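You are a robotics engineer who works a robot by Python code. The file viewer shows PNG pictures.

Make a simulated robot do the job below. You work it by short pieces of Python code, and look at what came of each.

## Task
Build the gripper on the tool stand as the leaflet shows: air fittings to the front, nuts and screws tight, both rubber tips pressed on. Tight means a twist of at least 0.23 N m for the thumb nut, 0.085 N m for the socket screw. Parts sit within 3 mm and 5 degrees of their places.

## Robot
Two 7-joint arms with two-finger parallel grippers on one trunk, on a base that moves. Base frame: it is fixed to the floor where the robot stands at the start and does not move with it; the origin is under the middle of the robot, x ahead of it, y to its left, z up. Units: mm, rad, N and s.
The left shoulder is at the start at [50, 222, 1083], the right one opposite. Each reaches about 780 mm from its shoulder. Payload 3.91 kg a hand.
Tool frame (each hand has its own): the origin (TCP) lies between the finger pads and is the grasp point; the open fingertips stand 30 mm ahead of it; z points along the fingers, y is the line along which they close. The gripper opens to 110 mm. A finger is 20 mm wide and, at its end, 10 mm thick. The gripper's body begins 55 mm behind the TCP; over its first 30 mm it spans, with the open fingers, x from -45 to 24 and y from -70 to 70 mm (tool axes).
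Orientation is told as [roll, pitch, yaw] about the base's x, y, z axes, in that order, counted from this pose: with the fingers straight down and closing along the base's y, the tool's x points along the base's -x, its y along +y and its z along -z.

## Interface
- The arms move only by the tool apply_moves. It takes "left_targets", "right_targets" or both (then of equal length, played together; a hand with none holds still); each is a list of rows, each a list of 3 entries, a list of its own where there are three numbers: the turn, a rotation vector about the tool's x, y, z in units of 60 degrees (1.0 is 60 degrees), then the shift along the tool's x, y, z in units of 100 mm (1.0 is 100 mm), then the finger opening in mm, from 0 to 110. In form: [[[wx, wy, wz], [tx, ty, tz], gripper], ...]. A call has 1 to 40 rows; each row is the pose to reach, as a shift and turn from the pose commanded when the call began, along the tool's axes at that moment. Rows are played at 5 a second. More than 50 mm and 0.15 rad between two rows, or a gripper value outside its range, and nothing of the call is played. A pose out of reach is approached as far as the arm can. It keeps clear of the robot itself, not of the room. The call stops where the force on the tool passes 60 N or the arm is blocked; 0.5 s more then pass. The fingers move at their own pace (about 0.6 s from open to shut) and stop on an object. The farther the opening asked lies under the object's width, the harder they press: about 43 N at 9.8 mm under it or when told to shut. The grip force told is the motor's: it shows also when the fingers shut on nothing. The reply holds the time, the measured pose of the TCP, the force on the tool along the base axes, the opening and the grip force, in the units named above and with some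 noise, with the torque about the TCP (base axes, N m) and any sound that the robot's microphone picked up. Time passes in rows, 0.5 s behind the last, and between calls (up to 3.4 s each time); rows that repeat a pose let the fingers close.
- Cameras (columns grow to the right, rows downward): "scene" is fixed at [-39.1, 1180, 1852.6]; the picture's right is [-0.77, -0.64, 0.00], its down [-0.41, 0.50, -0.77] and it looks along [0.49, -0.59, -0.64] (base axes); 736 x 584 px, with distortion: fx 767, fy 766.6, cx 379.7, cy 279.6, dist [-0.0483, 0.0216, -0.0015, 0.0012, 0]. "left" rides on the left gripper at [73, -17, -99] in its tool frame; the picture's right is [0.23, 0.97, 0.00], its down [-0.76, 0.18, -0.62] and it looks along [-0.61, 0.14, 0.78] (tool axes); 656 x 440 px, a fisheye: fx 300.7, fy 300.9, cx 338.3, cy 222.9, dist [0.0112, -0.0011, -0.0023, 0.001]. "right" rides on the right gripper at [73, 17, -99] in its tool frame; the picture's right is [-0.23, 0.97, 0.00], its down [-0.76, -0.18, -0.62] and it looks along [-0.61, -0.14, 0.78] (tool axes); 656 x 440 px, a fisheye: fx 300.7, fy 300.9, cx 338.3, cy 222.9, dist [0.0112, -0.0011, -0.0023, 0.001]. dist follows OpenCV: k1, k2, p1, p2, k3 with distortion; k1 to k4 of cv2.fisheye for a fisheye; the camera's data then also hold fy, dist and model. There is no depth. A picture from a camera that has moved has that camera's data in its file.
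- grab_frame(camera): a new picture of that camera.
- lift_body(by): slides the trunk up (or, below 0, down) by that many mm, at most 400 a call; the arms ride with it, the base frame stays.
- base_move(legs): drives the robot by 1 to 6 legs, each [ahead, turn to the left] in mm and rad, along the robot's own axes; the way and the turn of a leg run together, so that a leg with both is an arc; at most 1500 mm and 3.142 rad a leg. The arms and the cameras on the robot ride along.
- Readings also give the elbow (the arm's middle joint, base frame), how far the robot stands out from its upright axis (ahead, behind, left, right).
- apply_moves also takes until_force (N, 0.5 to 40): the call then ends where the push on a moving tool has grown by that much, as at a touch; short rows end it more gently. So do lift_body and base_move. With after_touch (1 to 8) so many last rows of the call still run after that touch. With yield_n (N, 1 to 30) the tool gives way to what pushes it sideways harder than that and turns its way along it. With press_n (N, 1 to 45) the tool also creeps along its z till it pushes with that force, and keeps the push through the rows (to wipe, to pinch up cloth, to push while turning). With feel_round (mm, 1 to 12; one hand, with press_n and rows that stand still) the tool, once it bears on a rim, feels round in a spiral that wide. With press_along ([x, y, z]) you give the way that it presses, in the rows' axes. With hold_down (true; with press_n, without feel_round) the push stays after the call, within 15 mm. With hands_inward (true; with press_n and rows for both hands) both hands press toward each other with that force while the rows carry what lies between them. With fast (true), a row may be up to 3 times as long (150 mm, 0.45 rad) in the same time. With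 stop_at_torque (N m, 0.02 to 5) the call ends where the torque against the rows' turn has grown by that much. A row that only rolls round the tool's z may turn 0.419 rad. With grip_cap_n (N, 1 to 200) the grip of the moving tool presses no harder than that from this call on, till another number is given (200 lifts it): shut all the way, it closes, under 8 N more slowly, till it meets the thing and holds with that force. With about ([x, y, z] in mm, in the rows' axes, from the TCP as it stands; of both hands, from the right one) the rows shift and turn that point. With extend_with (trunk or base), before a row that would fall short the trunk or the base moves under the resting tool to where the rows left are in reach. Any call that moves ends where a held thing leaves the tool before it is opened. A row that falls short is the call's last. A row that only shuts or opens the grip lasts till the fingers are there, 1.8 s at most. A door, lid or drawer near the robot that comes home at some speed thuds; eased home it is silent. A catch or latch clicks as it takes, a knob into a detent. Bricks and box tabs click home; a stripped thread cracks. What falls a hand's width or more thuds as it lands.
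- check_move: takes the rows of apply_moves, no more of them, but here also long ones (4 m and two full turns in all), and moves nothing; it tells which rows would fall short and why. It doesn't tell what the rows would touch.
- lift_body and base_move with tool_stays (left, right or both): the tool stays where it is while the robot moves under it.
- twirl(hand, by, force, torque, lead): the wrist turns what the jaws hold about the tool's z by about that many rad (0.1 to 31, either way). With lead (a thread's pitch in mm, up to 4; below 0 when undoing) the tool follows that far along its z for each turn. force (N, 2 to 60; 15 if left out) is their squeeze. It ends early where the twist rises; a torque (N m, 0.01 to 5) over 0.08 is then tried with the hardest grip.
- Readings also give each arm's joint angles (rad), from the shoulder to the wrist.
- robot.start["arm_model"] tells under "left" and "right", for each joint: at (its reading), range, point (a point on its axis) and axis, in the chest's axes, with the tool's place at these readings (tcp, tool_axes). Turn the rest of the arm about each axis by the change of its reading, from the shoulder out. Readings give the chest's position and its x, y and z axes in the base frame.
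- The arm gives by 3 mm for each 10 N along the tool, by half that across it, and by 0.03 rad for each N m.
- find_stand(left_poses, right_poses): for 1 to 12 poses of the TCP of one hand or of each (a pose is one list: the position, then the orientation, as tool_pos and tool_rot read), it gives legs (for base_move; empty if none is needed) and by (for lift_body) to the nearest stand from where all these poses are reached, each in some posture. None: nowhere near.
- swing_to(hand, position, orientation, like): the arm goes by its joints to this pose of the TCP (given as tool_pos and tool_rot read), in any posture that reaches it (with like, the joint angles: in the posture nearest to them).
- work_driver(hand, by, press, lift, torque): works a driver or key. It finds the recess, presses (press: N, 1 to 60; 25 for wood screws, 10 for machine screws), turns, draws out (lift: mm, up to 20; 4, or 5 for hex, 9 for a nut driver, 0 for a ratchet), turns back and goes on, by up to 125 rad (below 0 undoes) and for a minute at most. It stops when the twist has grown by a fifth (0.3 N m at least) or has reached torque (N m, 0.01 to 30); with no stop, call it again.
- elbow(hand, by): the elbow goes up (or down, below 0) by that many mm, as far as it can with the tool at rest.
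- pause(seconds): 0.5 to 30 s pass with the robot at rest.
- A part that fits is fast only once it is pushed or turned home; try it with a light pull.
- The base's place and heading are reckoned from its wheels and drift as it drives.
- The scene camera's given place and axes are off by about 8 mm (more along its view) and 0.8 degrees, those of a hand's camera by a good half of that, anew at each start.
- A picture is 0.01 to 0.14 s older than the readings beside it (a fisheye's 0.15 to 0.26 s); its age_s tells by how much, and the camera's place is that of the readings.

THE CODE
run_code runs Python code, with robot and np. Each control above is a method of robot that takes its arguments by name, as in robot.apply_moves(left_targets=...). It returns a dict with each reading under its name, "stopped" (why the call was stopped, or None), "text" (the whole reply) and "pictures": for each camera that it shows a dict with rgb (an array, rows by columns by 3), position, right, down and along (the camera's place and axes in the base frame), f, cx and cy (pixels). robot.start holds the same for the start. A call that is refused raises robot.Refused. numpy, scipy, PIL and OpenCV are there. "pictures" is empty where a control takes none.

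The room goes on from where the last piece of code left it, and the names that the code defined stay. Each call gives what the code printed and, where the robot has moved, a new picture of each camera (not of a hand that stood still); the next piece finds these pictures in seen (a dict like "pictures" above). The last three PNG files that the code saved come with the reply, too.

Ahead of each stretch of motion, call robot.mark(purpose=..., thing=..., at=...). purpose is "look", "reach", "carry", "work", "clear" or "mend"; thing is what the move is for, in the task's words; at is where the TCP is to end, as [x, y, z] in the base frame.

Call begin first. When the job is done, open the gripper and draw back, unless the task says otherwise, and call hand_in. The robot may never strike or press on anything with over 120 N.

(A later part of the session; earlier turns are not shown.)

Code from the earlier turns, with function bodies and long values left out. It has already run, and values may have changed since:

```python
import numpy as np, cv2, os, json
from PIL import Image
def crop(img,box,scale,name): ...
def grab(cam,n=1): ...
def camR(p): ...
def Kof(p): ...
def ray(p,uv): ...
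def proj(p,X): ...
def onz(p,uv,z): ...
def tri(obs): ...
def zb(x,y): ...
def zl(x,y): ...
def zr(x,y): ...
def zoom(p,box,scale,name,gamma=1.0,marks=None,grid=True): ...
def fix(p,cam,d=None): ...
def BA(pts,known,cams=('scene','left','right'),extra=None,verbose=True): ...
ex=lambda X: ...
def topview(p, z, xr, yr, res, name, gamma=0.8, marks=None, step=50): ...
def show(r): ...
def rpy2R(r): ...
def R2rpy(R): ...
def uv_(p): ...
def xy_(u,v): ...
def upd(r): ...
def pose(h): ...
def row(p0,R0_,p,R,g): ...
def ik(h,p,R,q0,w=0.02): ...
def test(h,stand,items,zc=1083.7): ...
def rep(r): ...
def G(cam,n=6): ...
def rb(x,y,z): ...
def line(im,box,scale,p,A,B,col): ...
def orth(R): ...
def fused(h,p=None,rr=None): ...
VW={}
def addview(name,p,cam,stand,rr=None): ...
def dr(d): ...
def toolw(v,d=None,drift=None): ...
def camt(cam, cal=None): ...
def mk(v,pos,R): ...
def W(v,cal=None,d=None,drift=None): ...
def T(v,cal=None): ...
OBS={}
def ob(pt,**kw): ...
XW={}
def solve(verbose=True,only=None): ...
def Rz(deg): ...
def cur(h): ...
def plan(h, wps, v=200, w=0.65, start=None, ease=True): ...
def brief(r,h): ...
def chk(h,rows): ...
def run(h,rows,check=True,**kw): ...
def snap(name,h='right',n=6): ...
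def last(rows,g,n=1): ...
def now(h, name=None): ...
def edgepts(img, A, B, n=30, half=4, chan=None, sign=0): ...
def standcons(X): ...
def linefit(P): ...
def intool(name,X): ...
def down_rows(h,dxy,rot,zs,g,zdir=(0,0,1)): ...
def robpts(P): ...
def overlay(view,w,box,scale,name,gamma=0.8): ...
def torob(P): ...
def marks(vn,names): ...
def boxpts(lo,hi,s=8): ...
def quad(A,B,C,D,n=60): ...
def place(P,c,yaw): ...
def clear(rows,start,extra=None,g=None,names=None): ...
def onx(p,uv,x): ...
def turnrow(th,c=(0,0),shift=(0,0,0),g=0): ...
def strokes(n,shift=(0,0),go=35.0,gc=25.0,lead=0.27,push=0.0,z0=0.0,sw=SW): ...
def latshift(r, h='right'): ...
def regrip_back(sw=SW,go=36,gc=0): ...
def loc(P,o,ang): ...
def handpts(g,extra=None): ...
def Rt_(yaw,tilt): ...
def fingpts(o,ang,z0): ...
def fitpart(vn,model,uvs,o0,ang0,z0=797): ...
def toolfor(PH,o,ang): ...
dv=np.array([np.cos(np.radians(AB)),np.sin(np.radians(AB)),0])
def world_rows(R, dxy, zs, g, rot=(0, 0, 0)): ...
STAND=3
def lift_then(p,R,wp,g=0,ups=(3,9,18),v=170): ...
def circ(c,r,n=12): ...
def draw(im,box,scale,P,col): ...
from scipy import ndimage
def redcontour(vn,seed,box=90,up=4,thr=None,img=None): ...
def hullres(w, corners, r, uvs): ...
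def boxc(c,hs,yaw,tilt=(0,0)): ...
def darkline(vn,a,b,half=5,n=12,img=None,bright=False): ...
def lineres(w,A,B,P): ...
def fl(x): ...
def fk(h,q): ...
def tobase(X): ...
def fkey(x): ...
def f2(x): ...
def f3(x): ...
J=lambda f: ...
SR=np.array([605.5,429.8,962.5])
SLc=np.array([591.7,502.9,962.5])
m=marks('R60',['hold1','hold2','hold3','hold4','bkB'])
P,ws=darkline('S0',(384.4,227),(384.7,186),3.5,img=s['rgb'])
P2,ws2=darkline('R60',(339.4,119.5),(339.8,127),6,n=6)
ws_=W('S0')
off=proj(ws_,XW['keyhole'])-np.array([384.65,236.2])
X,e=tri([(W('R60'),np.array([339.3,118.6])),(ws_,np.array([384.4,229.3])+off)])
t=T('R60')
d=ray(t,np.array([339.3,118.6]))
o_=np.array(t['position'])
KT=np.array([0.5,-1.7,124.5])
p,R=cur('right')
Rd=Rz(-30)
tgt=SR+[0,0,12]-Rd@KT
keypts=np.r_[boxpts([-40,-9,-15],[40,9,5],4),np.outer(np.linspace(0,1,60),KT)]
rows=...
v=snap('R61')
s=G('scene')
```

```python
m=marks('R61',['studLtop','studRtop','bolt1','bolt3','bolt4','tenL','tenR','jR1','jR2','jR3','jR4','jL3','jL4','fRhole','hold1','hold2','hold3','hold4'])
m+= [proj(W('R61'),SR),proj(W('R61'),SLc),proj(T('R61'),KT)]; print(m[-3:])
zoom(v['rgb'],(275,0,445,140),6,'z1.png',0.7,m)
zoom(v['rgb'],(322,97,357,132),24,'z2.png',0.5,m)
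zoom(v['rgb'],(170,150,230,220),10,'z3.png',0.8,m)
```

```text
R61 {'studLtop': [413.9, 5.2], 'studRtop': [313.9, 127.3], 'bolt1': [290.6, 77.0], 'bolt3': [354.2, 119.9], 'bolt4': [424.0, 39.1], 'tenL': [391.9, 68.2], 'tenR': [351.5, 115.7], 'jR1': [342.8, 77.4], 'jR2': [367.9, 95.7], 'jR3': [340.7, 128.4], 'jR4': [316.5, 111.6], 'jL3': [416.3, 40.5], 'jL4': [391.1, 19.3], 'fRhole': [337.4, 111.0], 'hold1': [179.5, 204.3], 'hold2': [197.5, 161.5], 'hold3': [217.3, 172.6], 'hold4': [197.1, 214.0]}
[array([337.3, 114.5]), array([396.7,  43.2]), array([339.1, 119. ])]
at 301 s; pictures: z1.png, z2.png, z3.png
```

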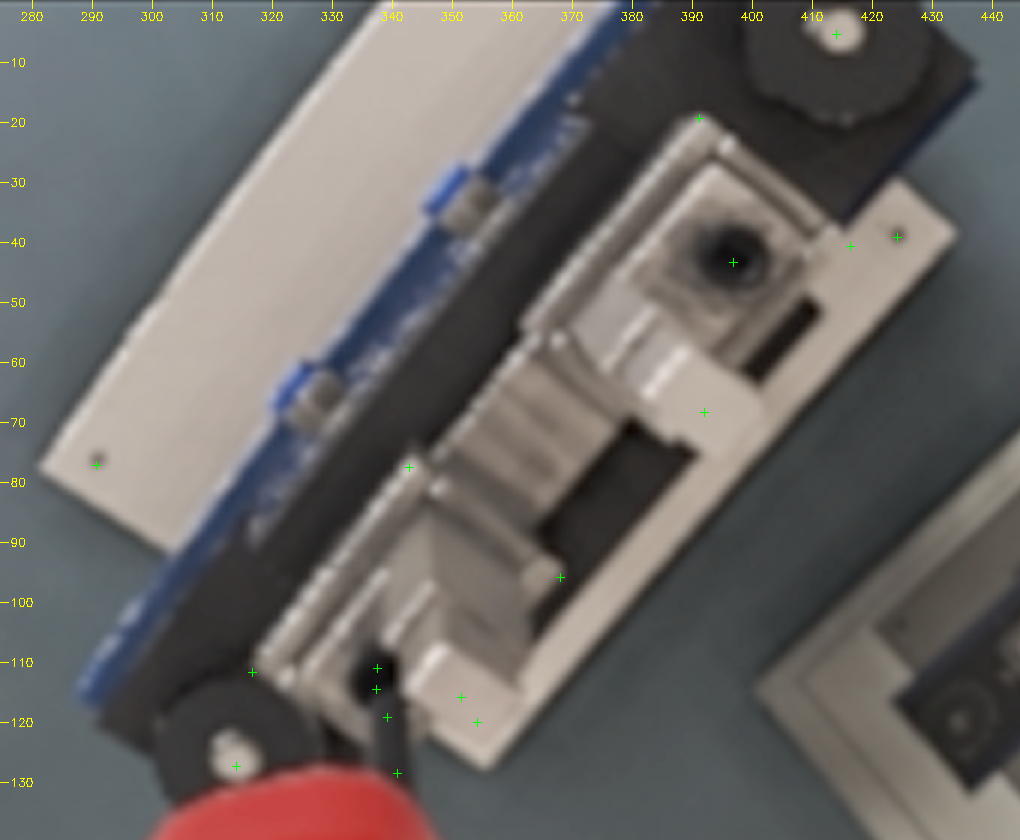

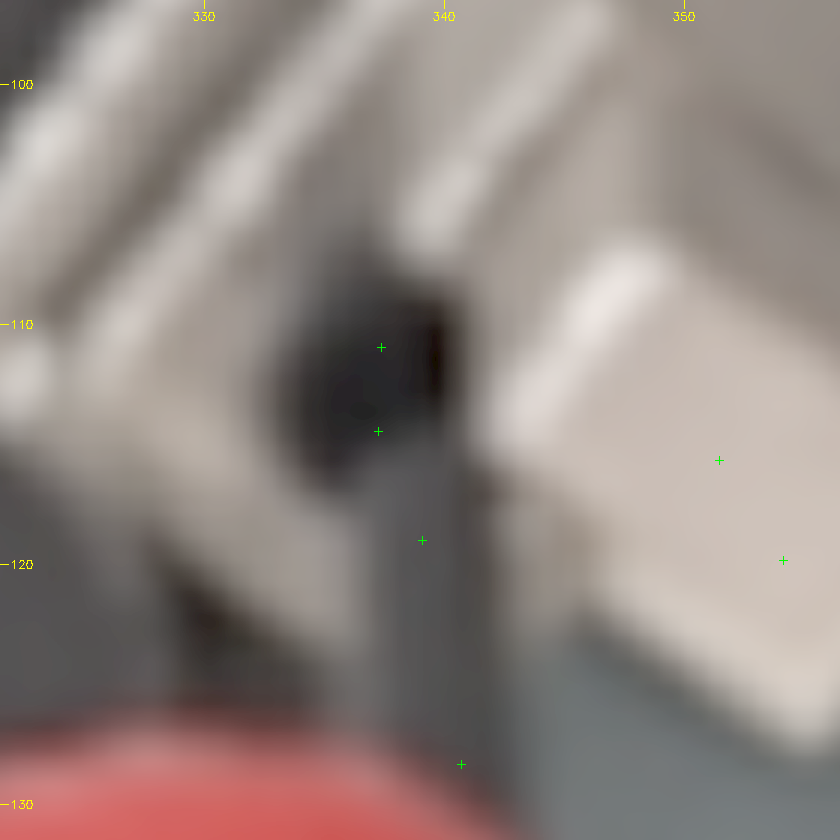

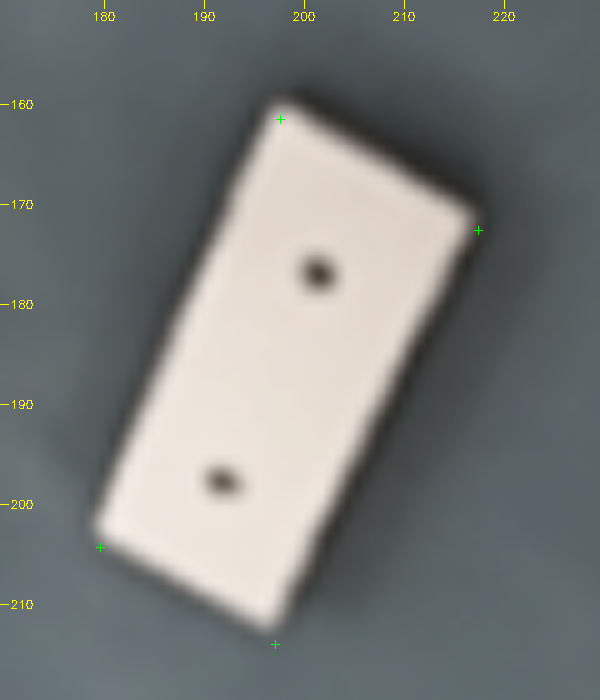

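```python
ob('studLtop',R61=(414.6,4.3));ob('studRtop',R61=(314,126.3));ob('bolt1',R61=(291,76.2));ob('bolt4',R61=(424.3,38.9));ob('tenR',R61=(351.8,114.8));ob('jR1',R61=(343.4,75.6));ob('jR2',R61=(368.4,94.7));ob('jR4',R61=(316.6,109.8));ob('jL4',R61=(391.6,18.4))
ob('hold1',R61=(178.8,203.0));ob('hold2',R61=(197.3,159.3));ob('hold3',R61=(217.4,170.8));ob('hold4',R61=(196.8,212.6))
ob('scLtop',R56=(347.3,153.0),R61=(397.0,42.6),S0=(342.6,327.6))
solve(only=['scLtop','fRhole','fLhole','tenR'])
print(proj(W('R61'),SR),intool('R61',SR),intool('R61',onz(W('R61'),np.array([337.6,113.0]),962.5)))
t=T('R61'); d=ray(t,np.array([339.4,118.0])); o_=np.array(t['position'])
for L in (122,124.5,127): print(L,o_+d*(L-o_[2])/d[2])
P,ws=darkline('S0',(362.9,285),(361.3,252),3.5,img=s['rgb']); print(P.round(2).tolist())
ws_=W('S0'); pp,RR=toolw(VW['R61'])
print('axis in scene',proj(ws_,pp+np.array([KT*f for f in (0.2,0.5,0.8,1)])@RR.T).round(2).tolist(),'screw',proj(ws_,SR),'tenR',proj(ws_,XW['tenR']))
```

```text
cost 173.0 579
scene [-0.48, 0.19, 0.55] [ 2.5 -1.1 -1.3] 
left [0.01, 0.21, -0.02] [-1.4 -1.5  4.6] [ 71.2 -17.9 -94. ]
right [0.12, 0.24, -0.65] [-2.4  0.2 -2.2] [  74.9   14.9 -100.4]
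drift {1: [2.8549, 3.0583, 0.0011], 2: [5.4277, 5.924, 0.0004], 3: [4.2337, 4.3668, 0.0006]}
studLtop [583.6 545.2 900.2] {'S0': [-0.2, -1.0], 'R5': [-1.0, -0.1]}
jR1 [588.1 452.1 946.3] {'R15': [-0.1, -1.3]}
jR2 [614.1 457.  946.1] {'R15': [1.0, 0.2]}
jR3 [621.  419.7 946.3] {'R12': [-0.2, -1.2]}
jR4 [595.1 415.1 946.8] {'R24': [-0.2, -1.0]}
fLhole [591.6 502.9 953. ] {}
fRhole [605.6 430.  953. ] {}
tenR [ 602.5  446.  1005.9] {}
scLtop [592.  502.8 961.7] {}
tool [('L0', [1.2, -0.1]), ('L0', [-0.3, -0.4]), ('L0', [-1.2, 0.0]), ('R1', [0.3, -1.0]), ('R1', [1.0, 1.7]), ('R1', [-1.1, -0.4]), ('R1', [-1.3, 0.8]), ('R2', [0.6, -0.3]), ('R2', [1.2, 1.8]), ('R2', [-1.4, 0.1]), ('R2', [-0.7, 1.9])]
[337.4 113.3] [  1.7  -2.9 136.3] [  1.9  -2.6 136.3]
122 [  2.1  -1.1 122. ]
124.5 [  1.3  -1.3 124.5]
127 [  0.4  -1.5 127. ]
[[362.75, 285.01], [362.7, 282.0], [362.61, 279.0], [362.41, 276.0], [362.27, 273.0], [362.17, 270.0], [362.03, 267.0], [361.88, 264.0], [361.69, 261.0], [361.59, 258.0], [361.5, 255.0], [361.25, 252.0]]
axis in scene [[361.6, 250.86], [362.42, 268.28], [363.21, 285.05], [363.72, 295.88]] screw [364.7 301.2] tenR [359.5 287.9]
at 301 s; pictures: none, as the robot has not moved
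```

```python
p,R=cur('right')
rows=down_rows('right',(0.8,-1.3),(0,0,0),[3,6],0)
r=run('right',rows,check=False)
v=snap('R62')
zoom(v['rgb'],(322,97,357,132),20,'z1.png',0.5)
```

```text
t 302.3 stop None | world [ 606.4  432.2 1094.2] rpy [-0.14, -0.28, -30.22] F [0.1, 0.9, -0.6] Tq [0.02, 0.02, 0.0] w 16.7 43.0 q [1.576, 0.356, -1.415, 1.581, -1.566, 1.733, -0.681] chest z 1234.0
   > right joints allow a turn about the tool's z of: [3.665, -2.269]
   > stops so far: 1
at 302 s; pictures: scene, right, z1.png
```

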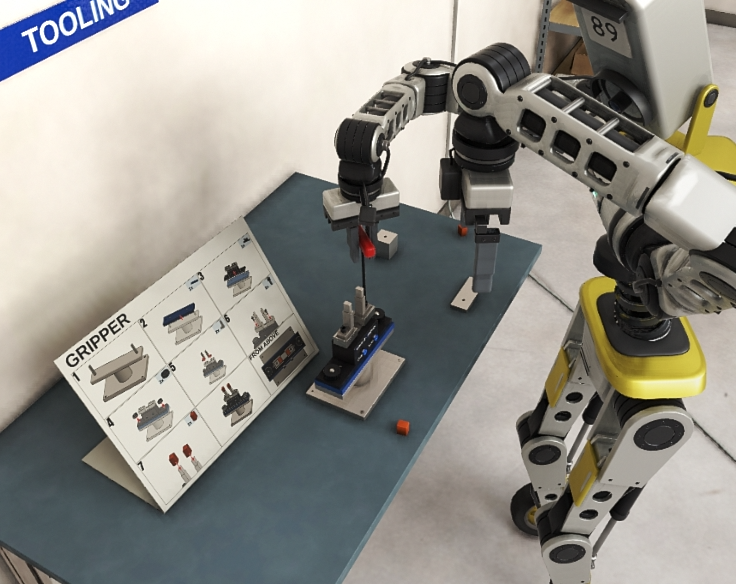

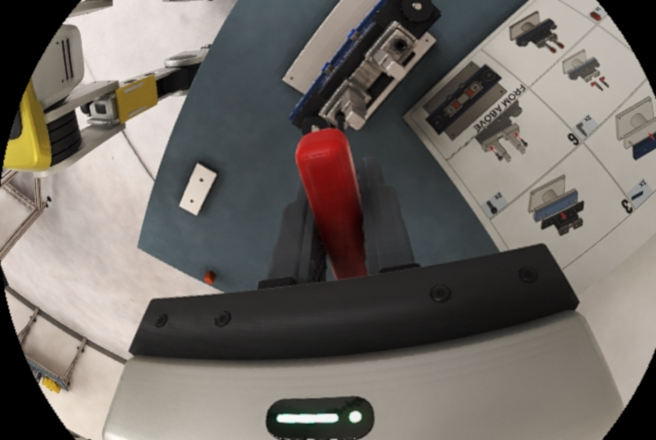

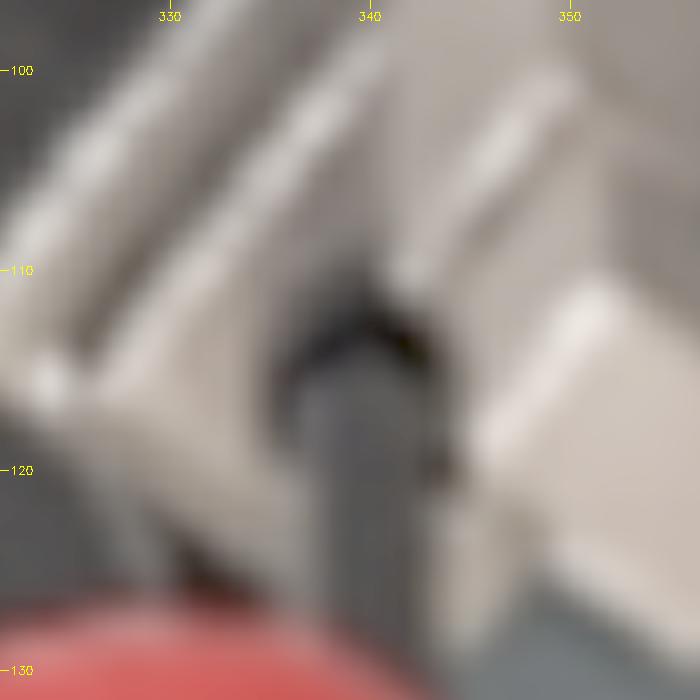

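```python
robot.mark(purpose='work',thing='right socket screw',at=tobase(cur('right')[0]-[0,0,14]))
r=robot.work_driver(hand='right',by=60,press=10,lift=5,torque=0.14)
brief(r,'right')
v=snap('R63'); s=G('scene')
zoom(v['rgb'],(290,70,390,160),9,'z1.png',0.6)
zoom(s,(325,240,395,340),9,'z2.png',0.7)
Image.fromarray(v['rgb']).save('z3.png')
```

```text
t 356.5 stop None | world [ 607.4  431.  1089.1] rpy [0.87, -0.51, 148.21] F [-0.1, -0.8, -0.3] Tq [0.03, 0.01, 0.02] w 16.7 42.9 q [1.515, 0.351, -1.347, 1.573, -1.606, 1.778, 2.478] chest z 1234.0
   > stops so far: 1
   > turned: 5.603
at 357 s; pictures: scene, right, z1.png, z2.png, z3.png
```

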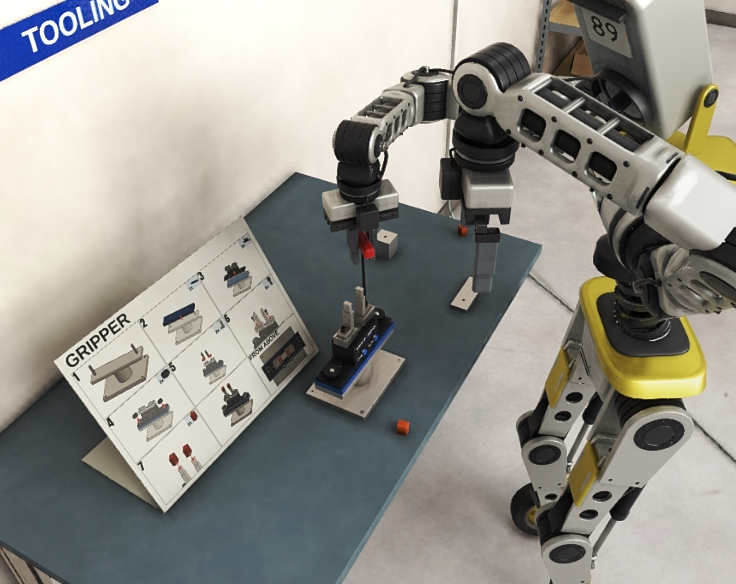

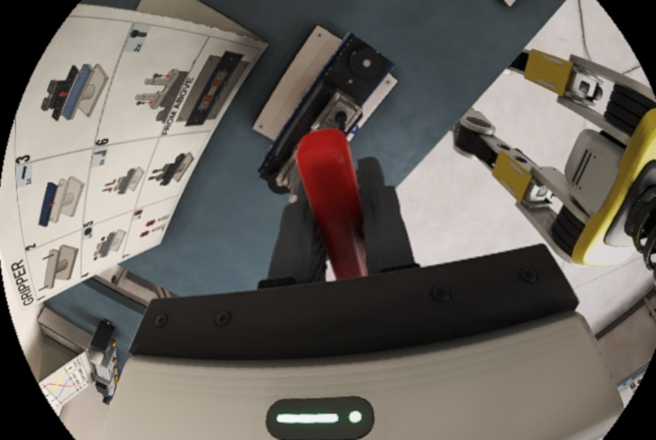

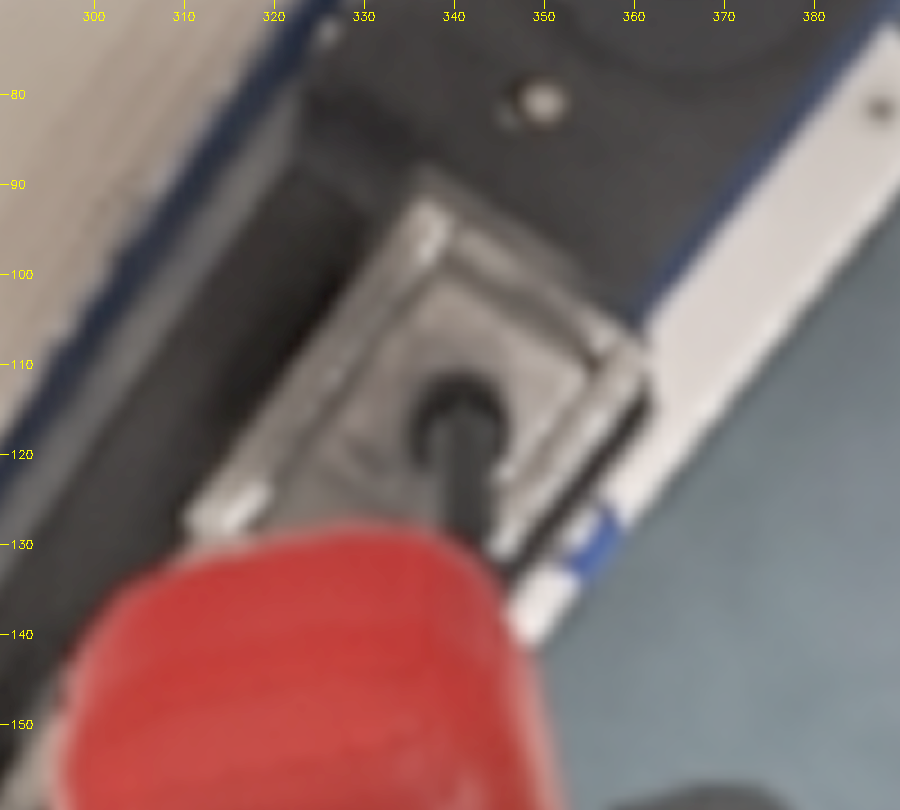

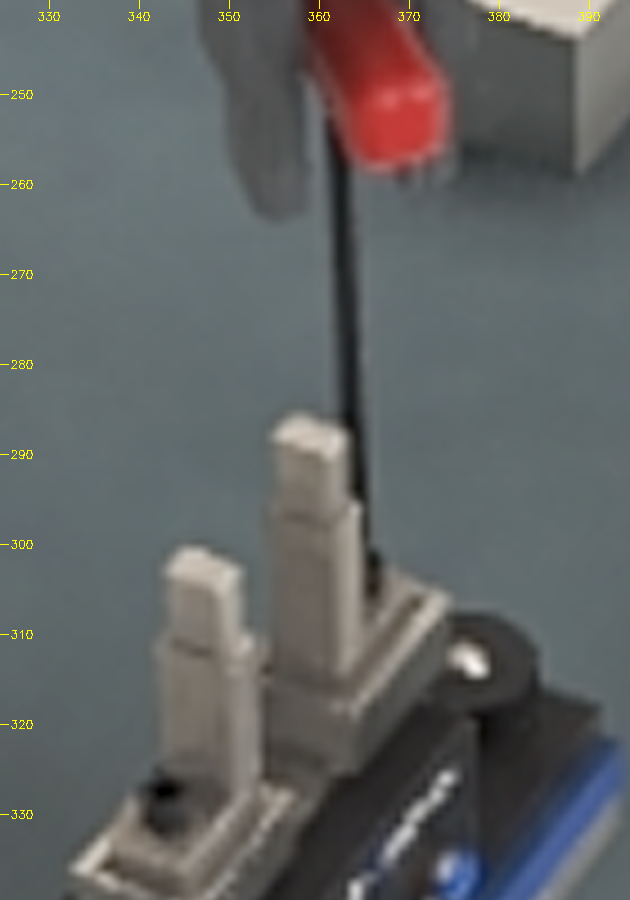

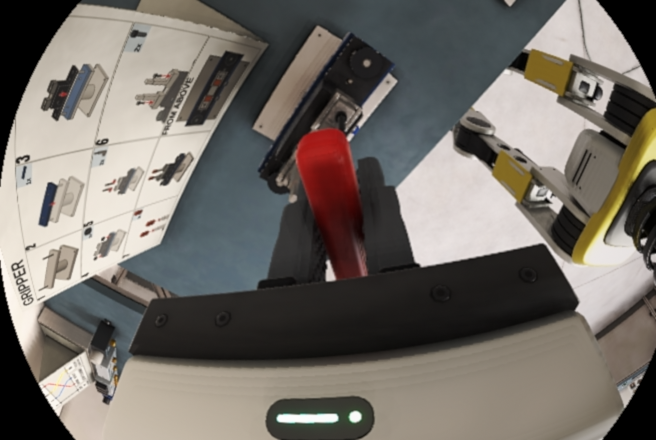

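```python
print(r['text']); print({k:v for k,v in r.items() if k not in('text','pictures','arm_model') and not k.startswith(('left_','right_'))})
p,R=cur('right'); print(p+R@KT)
```

```text
clock: 356.5
left_tool_pos: [309.7, 565.5, 1327.4]
left_tool_rot: [0.0, -0.001, 0.709]
left_wrist_force: [0.4, -0.2, 0.7]
left_wrist_torque: [0.03, -0.04, 0.01]
left_gripper_width: 110.1
left_finger_force: 0.1
left_joint angles: [-0.201, 2.332, 0.826, 1.813, -0.698, 1.785, -2.391]
left_elbow: [30.9, 564.5, 1440.4]
right_tool_pos: [603.8, 426.5, 1088.5]
right_tool_rot: [0.015, -0.009, 2.586]
right_wrist_force: [-0.1, -0.8, -0.3]
right_wrist_torque: [0.03, 0.01, 0.02]
right_gripper_width: 16.7
right_finger_force: 42.9
right_joint angles: [1.515, 0.351, -1.347, 1.573, -1.606, 1.778, 2.478]
right_elbow: [682.3, 156.6, 1221.0]
trunk travel left (down, up): [-475.0, 7.0]
robot x, y, heading: [229.3, 167.6, 0.711]
stands out: [513.0, 293.0, 502.0, 370.0]
chest position: [228.3, 170.2, 1234.0]
chest axes: [[0.7593, 0.6508, 0.0], [-0.6508, 0.7593, 0.0], [0.0, -0.0001, 1.0]]
stops so far: 1
turned: 5.603
{'stopped': None, 'clock': 356.5, 'trunk travel left (down, up)': [-475.0, 7.0], 'robot x, y, heading': [229.3, 167.6, 0.711], 'stands out': [513.0, 293.0, 502.0, 370.0], 'chest position': [228.3, 170.2, 1234.0], 'chest axes': [[0.7593, 0.6508, 0.0], [-0.6508, 0.7593, 0.0], [0.0, -0.0001, 1.0]], 'stops so far': 1, 'turned': 5.603}
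[606.8 431.2 964.6]
at 357 s; pictures: none, as the robot has not moved
```

```python
def upright(lift=2.5,dxy=(0,0),yaw=None):
    p,R=cur('right'); y=np.degrees(R2rpy(R))[2] if yaw is None else yaw
    Rn=Rz(y); tipw=p+R@KT+R@np.array([dxy[0],dxy[1],0])+[0,0,lift]
    return [row(p,R,tipw-Rn@KT,Rn,0)]
t=T('R63'); d=ray(t,np.array([341.2,118.3])); o_=np.array(t['position']); KT=o_+d*(124.5-o_[2])/d[2]; print(KT)
r=run('right',upright(2.5,(0,-0.3)),check=False)
r=robot.work_driver(hand='right',by=60,press=10,lift=5,torque=0.14)
brief(r,'right')
v=snap('R64'); s=G('scene')
zoom(v['rgb'],(290,70,390,160),9,'z1.png',0.6)
zoom(s,(325,240,395,340),9,'z2.png',0.7)
p,R=cur('right'); print(p+R@KT)
```

```text
[  0.7   0.  124.5]
t 357.2 stop None | world [ 605.8  431.7 1093.3] rpy [0.36, 0.28, 148.21] F [0.2, 0.0, -0.4] Tq [-0.03, -0.03, 0.0] w 16.7 43.3 q [1.536, 0.349, -1.374, 1.583, -1.6, 1.765, 2.492] chest z 1236.0
   > right joints allow a turn about the tool's z of: [0.524, -5.411]
   > stops so far: 1
t 419.9 stop the bit has found no recess | world [ 606.6  433.3 1087.4] rpy [-0.29, -0.44, -30.85] F [-0.4, 0.1, -1.0] Tq [-0.01, 0.01, -0.01] w 16.7 42.9 q [1.557, 0.347, -1.407, 1.573, -1.585, 1.74, -0.67] chest z 1233.3
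   > left_mean force: [0.05, 0.03, 0.05]
   > right_mean force: [0.02, -0.13, 3.19]
   > stops so far: 1
   > turned: 0.0
   > stopped: the bit has found no recess
[606.5 432.6 962.9]
at 420 s; pictures: scene, right, z1.png, z2.png
```

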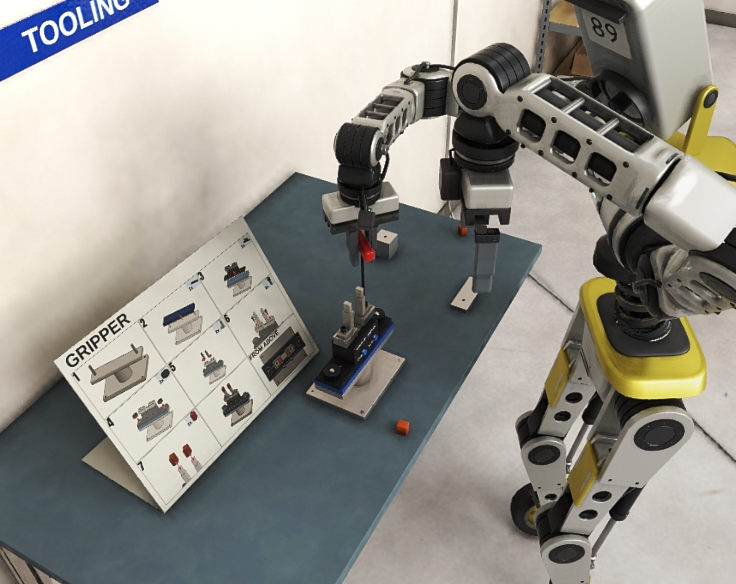

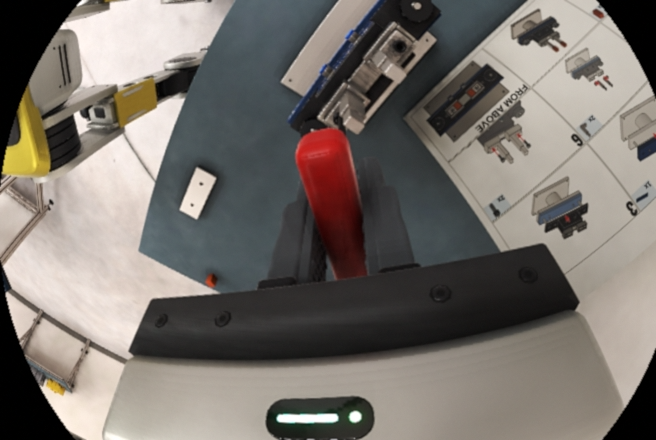

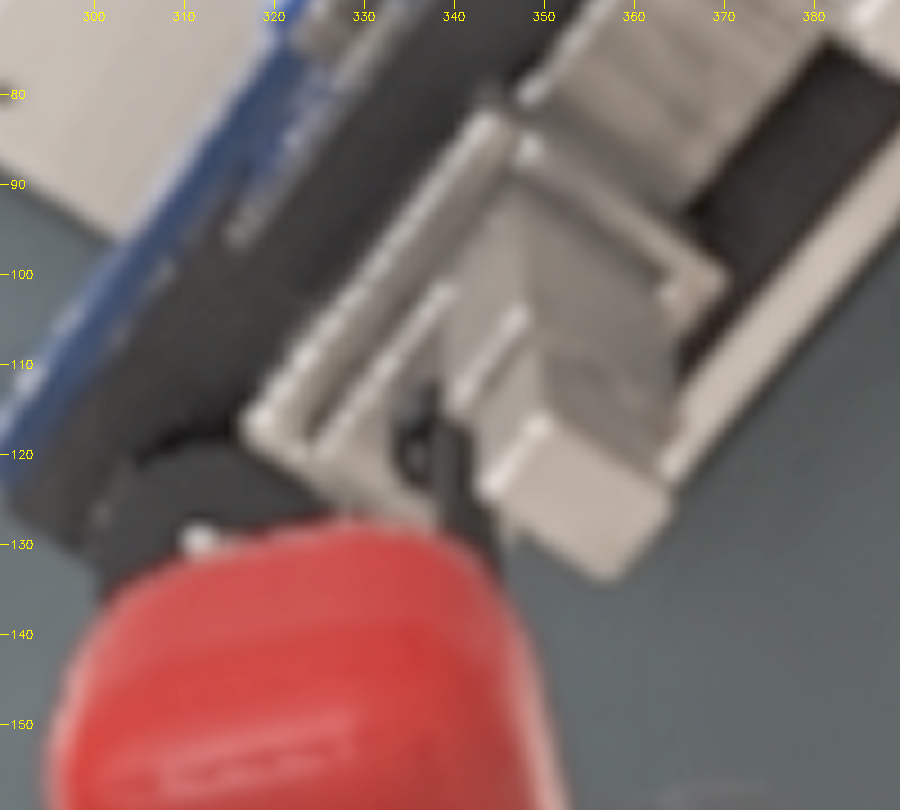

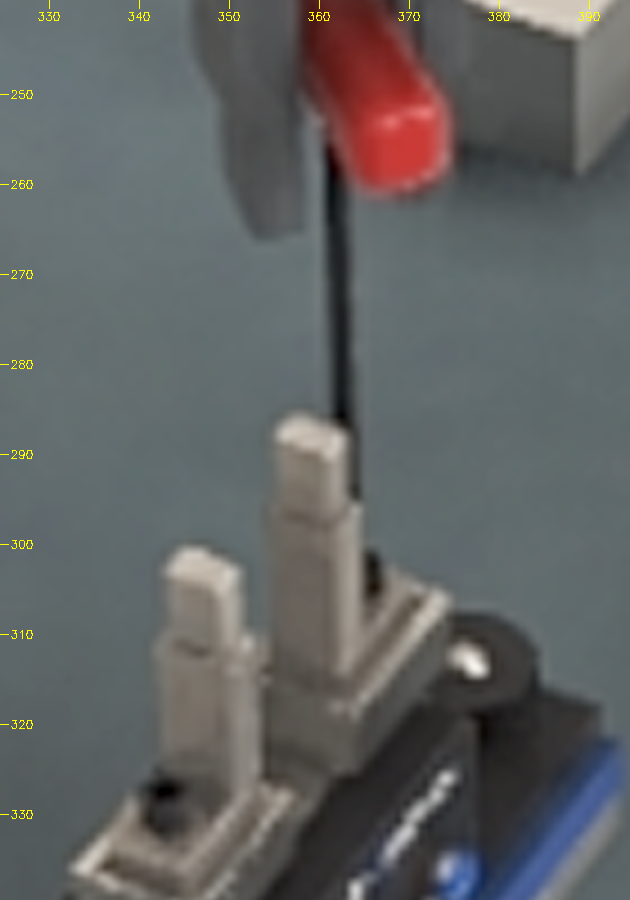

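```python
robot.mark(purpose='mend',thing='hex key on the right socket screw',at=tobase(cur('right')[0]+[-1,-2,4]))
KT=np.array([0.5,-0.3,124.5])
r=run('right',upright(4,(-0.4,-2.2)),check=False)
v=snap('R65'); s=G('scene')
p,R=cur('right'); print(p+R@KT)
zoom(v['rgb'],(322,97,357,132),20,'z1.png',0.5)
zoom(VW['R64']['rgb'],(322,97,357,132),20,'z2.png',0.5)
zoom(s,(345,275,380,315),18,'z3.png',0.7)
```

```text
t 420.6 stop None | world [ 605.8  430.5 1091.6] rpy [-0.16, 0.1, -30.74] F [0.0, -0.1, -0.5] Tq [0.01, -0.03, 0.0] w 16.7 43.0 q [1.559, 0.36, -1.398, 1.59, -1.576, 1.74, -0.667] chest z 1233.4
   > right joints allow a turn about the tool's z of: [3.665, -2.269]
   > stops so far: 1
[604.8 430.3 967.1]
at 421 s; pictures: scene, right, z1.png, z2.png, z3.png
```

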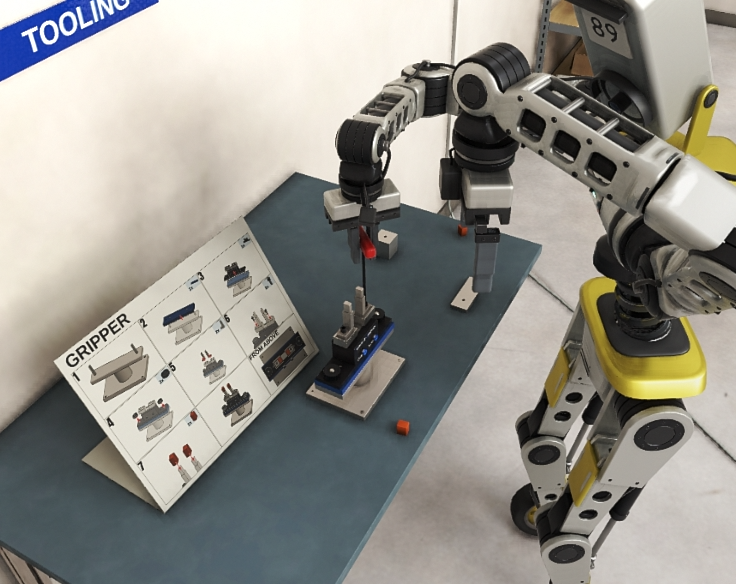

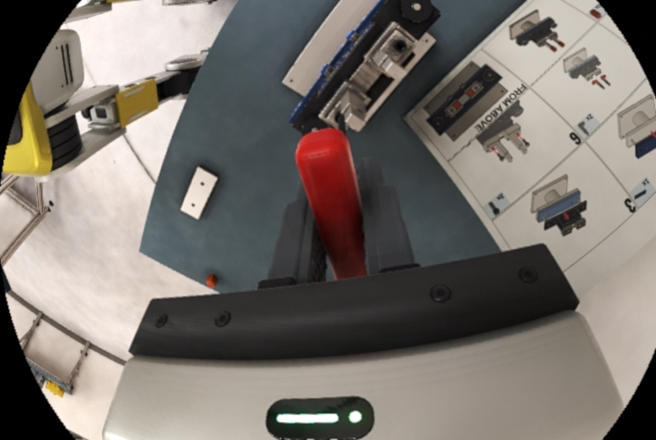

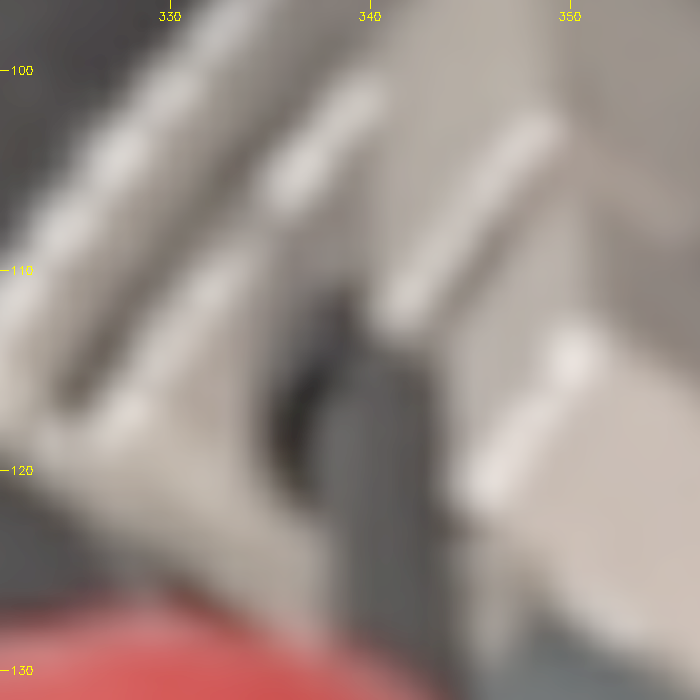

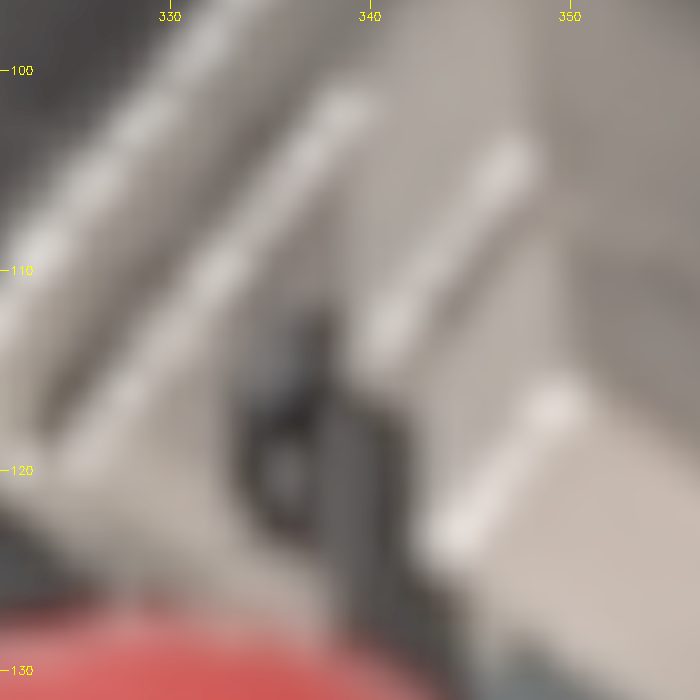

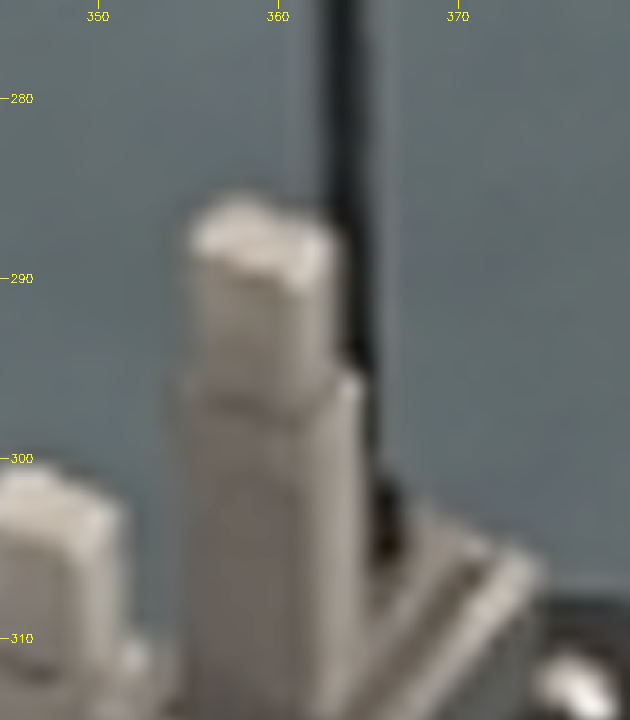

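```python
def track(vn,vref,half=6,names=None,minc=0.85,verbose=True):
    A=VW[vref]['rgb'].astype(np.float32).mean(2); B=VW[vn]['rgb'].astype(np.float32).mean(2); out={}
    for n,o in OBS.items():
        if vref not in o or (names and n not in names): continue
        a=o[vref]; b=a+proj(W(vn),XW[n])-proj(W(vref),XW[n])
        if min(a.min(),b.min())<half+1: continue
        up=5; g=np.arange(-half*up,half*up+1)/up; g2=np.arange(-(half+4)*up,(half+4)*up+1)/up
        smp=lambda I,c,g:ndimage.map_coordinates(I,np.meshgrid(c[1]+g,c[0]+g,indexing='ij'),order=3,mode='nearest').astype(np.float32)
        res=cv2.matchTemplate(smp(B,b,g2),smp(A,a,g),cv2.TM_CCOEFF_NORMED); _,mx,_,loc_=cv2.minMaxLoc(res)
        if mx>=minc:
            out[n]=b+(np.array(loc_)-4*up)/up; ob(n,**{vn:out[n]})
    if verbose: print(vn,{n:x.round(1).tolist() for n,x in out.items()})
    return out
LM=['bolt1','bolt4','tenR','jR1','jR2','jR4','jL4','hold1','hold2','hold3','hold4','scLtop']
for vn in ('R62','R64','R65'): track(vn,'R61',names=LM)
m=marks('R63',['studRtop','pinR','bolt1','bolt3','bolt4','bolt2','jR1','jR2','jR3','jR4','studLtop','leafcorner'])
zoom(VW['R63']['rgb'],(245,15,405,205),5,'z1.png',0.7,m)
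```

```text
R62 {'bolt1': [291.6, 78.1], 'hold1': [178.2, 205.8], 'hold2': [197.0, 162.0], 'hold3': [217.1, 173.4], 'hold4': [196.6, 215.5], 'bolt4': [426.8, 40.3], 'jR1': [345.5, 78.7], 'jR2': [371.1, 97.5], 'jR4': [318.1, 113.3], 'jL4': [395.2, 20.2], 'tenR': [355.0, 119.2], 'scLtop': [400.4, 44.8]}
R64 {'bolt1': [290.0, 80.4], 'hold1': [178.7, 209.6], 'hold2': [196.3, 165.9], 'hold3': [216.9, 177.3], 'hold4': [196.8, 219.5], 'bolt4': [427.1, 40.1], 'jR1': [343.8, 81.3], 'jR2': [370.1, 100.6], 'jR4': [316.5, 117.0], 'jL4': [393.8, 20.8], 'tenR': [353.4, 123.5], 'scLtop': [399.6, 46.0]}
R65 {'bolt1': [291.2, 80.5], 'hold1': [179.7, 209.6], 'hold2': [197.6, 165.5], 'hold3': [218.1, 177.2], 'hold4': [197.8, 219.4], 'bolt4': [426.4, 40.8], 'jR1': [345.0, 80.4], 'jR2': [370.8, 99.4], 'jR4': [317.7, 115.6], 'jL4': [393.9, 20.9], 'tenR': [354.7, 121.2], 'scLtop': [399.9, 45.6]}
R63 {'studRtop': [365.6, 62.9], 'pinR': [349.2, 81.0], 'bolt1': [387.0, 81.6], 'bolt3': [319.0, 35.0], 'bolt4': [260.5, 126.0], 'bolt2': [323.8, 162.6], 'jR1': [336.2, 142.6], 'jR2': [310.6, 126.5], 'jR3': [336.4, 91.0], 'jR4': [362.3, 109.1], 'studLtop': [279.7, 183.0], 'leafcorner': [268.4, 44.4]}
at 421 s; pictures: z1.png
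```

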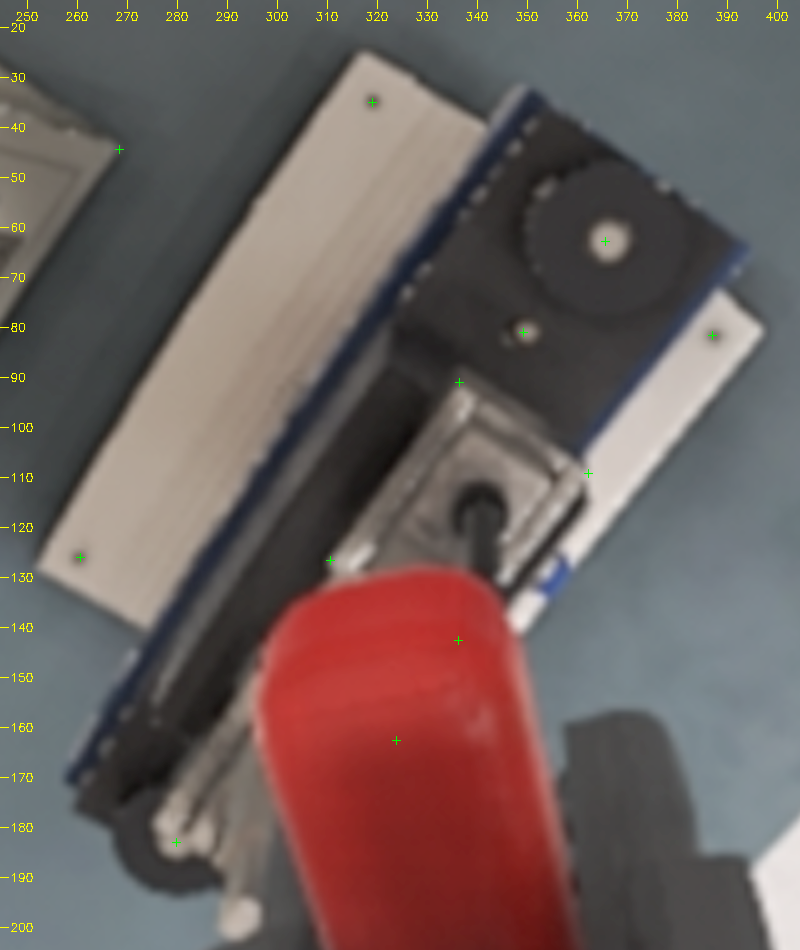

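```python
ob('studRtop',R63=(366.2,62.9));ob('pinR',R63=(349.8,81.0));ob('bolt1',R63=(387.3,81.8));ob('bolt3',R63=(319.1,35.0));ob('bolt4',R63=(260.7,126.0));ob('jR2',R63=(309.8,127.0));ob('jR3',R63=(336.4,91.2));ob('jR4',R63=(362.4,109.3))
XW['scRtop']=np.array([605.5,430,961.3]); ob('scRtop',R63=(340.6,117.8),R64=(337.9,119.6),R65=(339.4,117.9))
solve(only=['scRtop','scLtop','fRhole'])
for vn in ('R62','R63','R64','R65'):
    pp,RR=toolw(VW[vn]); print(vn,intool(vn,XW['scRtop']),'d',VW[vn]['d'][3:],np.degrees(VW[vn]['d'][:3]).round(2).tolist())
```

```text
cost 188.0 670
scene [-0.49, 0.18, 0.54] [ 2.5 -1.2 -1.7] 
left [0.01, 0.22, -0.03] [-1.4 -1.5  4.5] [ 71.2 -18.  -94.1]
right [0.14, 0.25, -0.67] [-2.4  0.2 -2.2] [  74.9   15.  -100.5]
drift {1: [2.767, 3.1656, 0.0011], 2: [5.3052, 6.1012, 0.0004], 3: [4.0437, 4.5602, 0.0014]}
studLtop [583.5 545.4 900.2] {'S0': [-0.2, -1.0], 'R5': [-1.0, -0.1]}
jR1 [587.9 452.4 946.3] {'R15': [-0.0, -1.4]}
jR2 [614.  457.3 946.1] {'R15': [1.2, 0.2]}
jR3 [620.9 419.9 946.4] {'R12': [-0.2, -1.1]}
jR4 [594.9 415.3 946.8] {'R24': [-0.3, -1.1]}
fRhole [605.4 430.2 953. ] {}
scLtop [591.9 503.  961.7] {}
scRtop [605.3 430.2 960.5] {}
tool [('L0', [1.2, -0.1]), ('L0', [-0.3, -0.4]), ('L0', [-1.2, 0.0]), ('R1', [0.2, -1.0]), ('R1', [0.9, 1.7]), ('R1', [-1.2, -0.4]), ('R1', [-1.4, 0.9]), ('R2', [0.5, -0.3]), ('R2', [1.1, 1.7]), ('R2', [-1.5, 0.2]), ('R2', [-0.7, 1.9])]
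R62 [  0.4  -1.3 132.9] d [-0.3 -0.5 -0.1] [-0.02, 0.0, 0.06]
R63 [  0.   -0.3 128.2] d [ 0.1 -0.1 -0.2] [0.02, -0.02, 0.0]
R64 [ -0.4  -2.6 126.3] d [-0.3 -0.1 -0.2] [0.04, 0.03, 0.03]
R65 [ -0.5  -1.6 130.2] d [0.4 0.8 0.1] [0.04, -0.02, 0.01]
at 421 s; pictures: none, as the robot has not moved
```

```python
r=run('right',down_rows('right',(-1.2,-1.1),(0,0,0),[0.8],0),check=False)
v=snap('R66'); track('R66','R65',names=LM,verbose=False); solve(verbose=False); hd=intool('R66',XW['scRtop']); print(hd)
zoom(v['rgb'],(322,97,357,132),20,'z1.png',0.5)
if np.linalg.norm(hd[:2]-[0.7,-0.5])<1.0:
    robot.mark(purpose='work',thing='right socket screw',at=tobase(cur('right')[0]-[0,0,10]))
    r=robot.work_driver(hand='right',by=60,press=10,lift=5,torque=0.14)
    brief(r,'right')
    v=snap('R67'); s=G('scene')
    zoom(v['rgb'],(290,70,390,160),9,'z2.png',0.6)
    zoom(s,(325,240,395,340),9,'z3.png',0.7)
    p,R=cur('right'); print(p+R@KT)
```

```text
t 421.1 stop None | world [ 607.1  430.1 1090.9] rpy [-0.12, 0.13, -30.79] F [-0.8, -0.6, -0.3] Tq [-0.01, 0.01, -0.01] w 16.7 43.1 q [1.559, 0.363, -1.396, 1.592, -1.576, 1.74, -0.667] chest z 1233.4
   > right joints allow a turn about the tool's z of: [3.665, -2.269]
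   > stops so far: 1
[  0.4  -0.3 130.3]
t 469.3 stop None | world [ 605.4  429.7 1089.7] rpy [0.23, -0.29, 154.79] F [0.4, 0.5, -0.9] Tq [-0.01, 0.0, 0.0] w 16.7 42.5 q [1.515, 0.356, -1.344, 1.593, -1.613, 1.778, 2.377] chest z 1233.4
   > stops so far: 1
   > turned: 8.273
[605.2 429.6 965.2]
at 469 s; pictures: scene, right, z1.png, z2.png, z3.png
```

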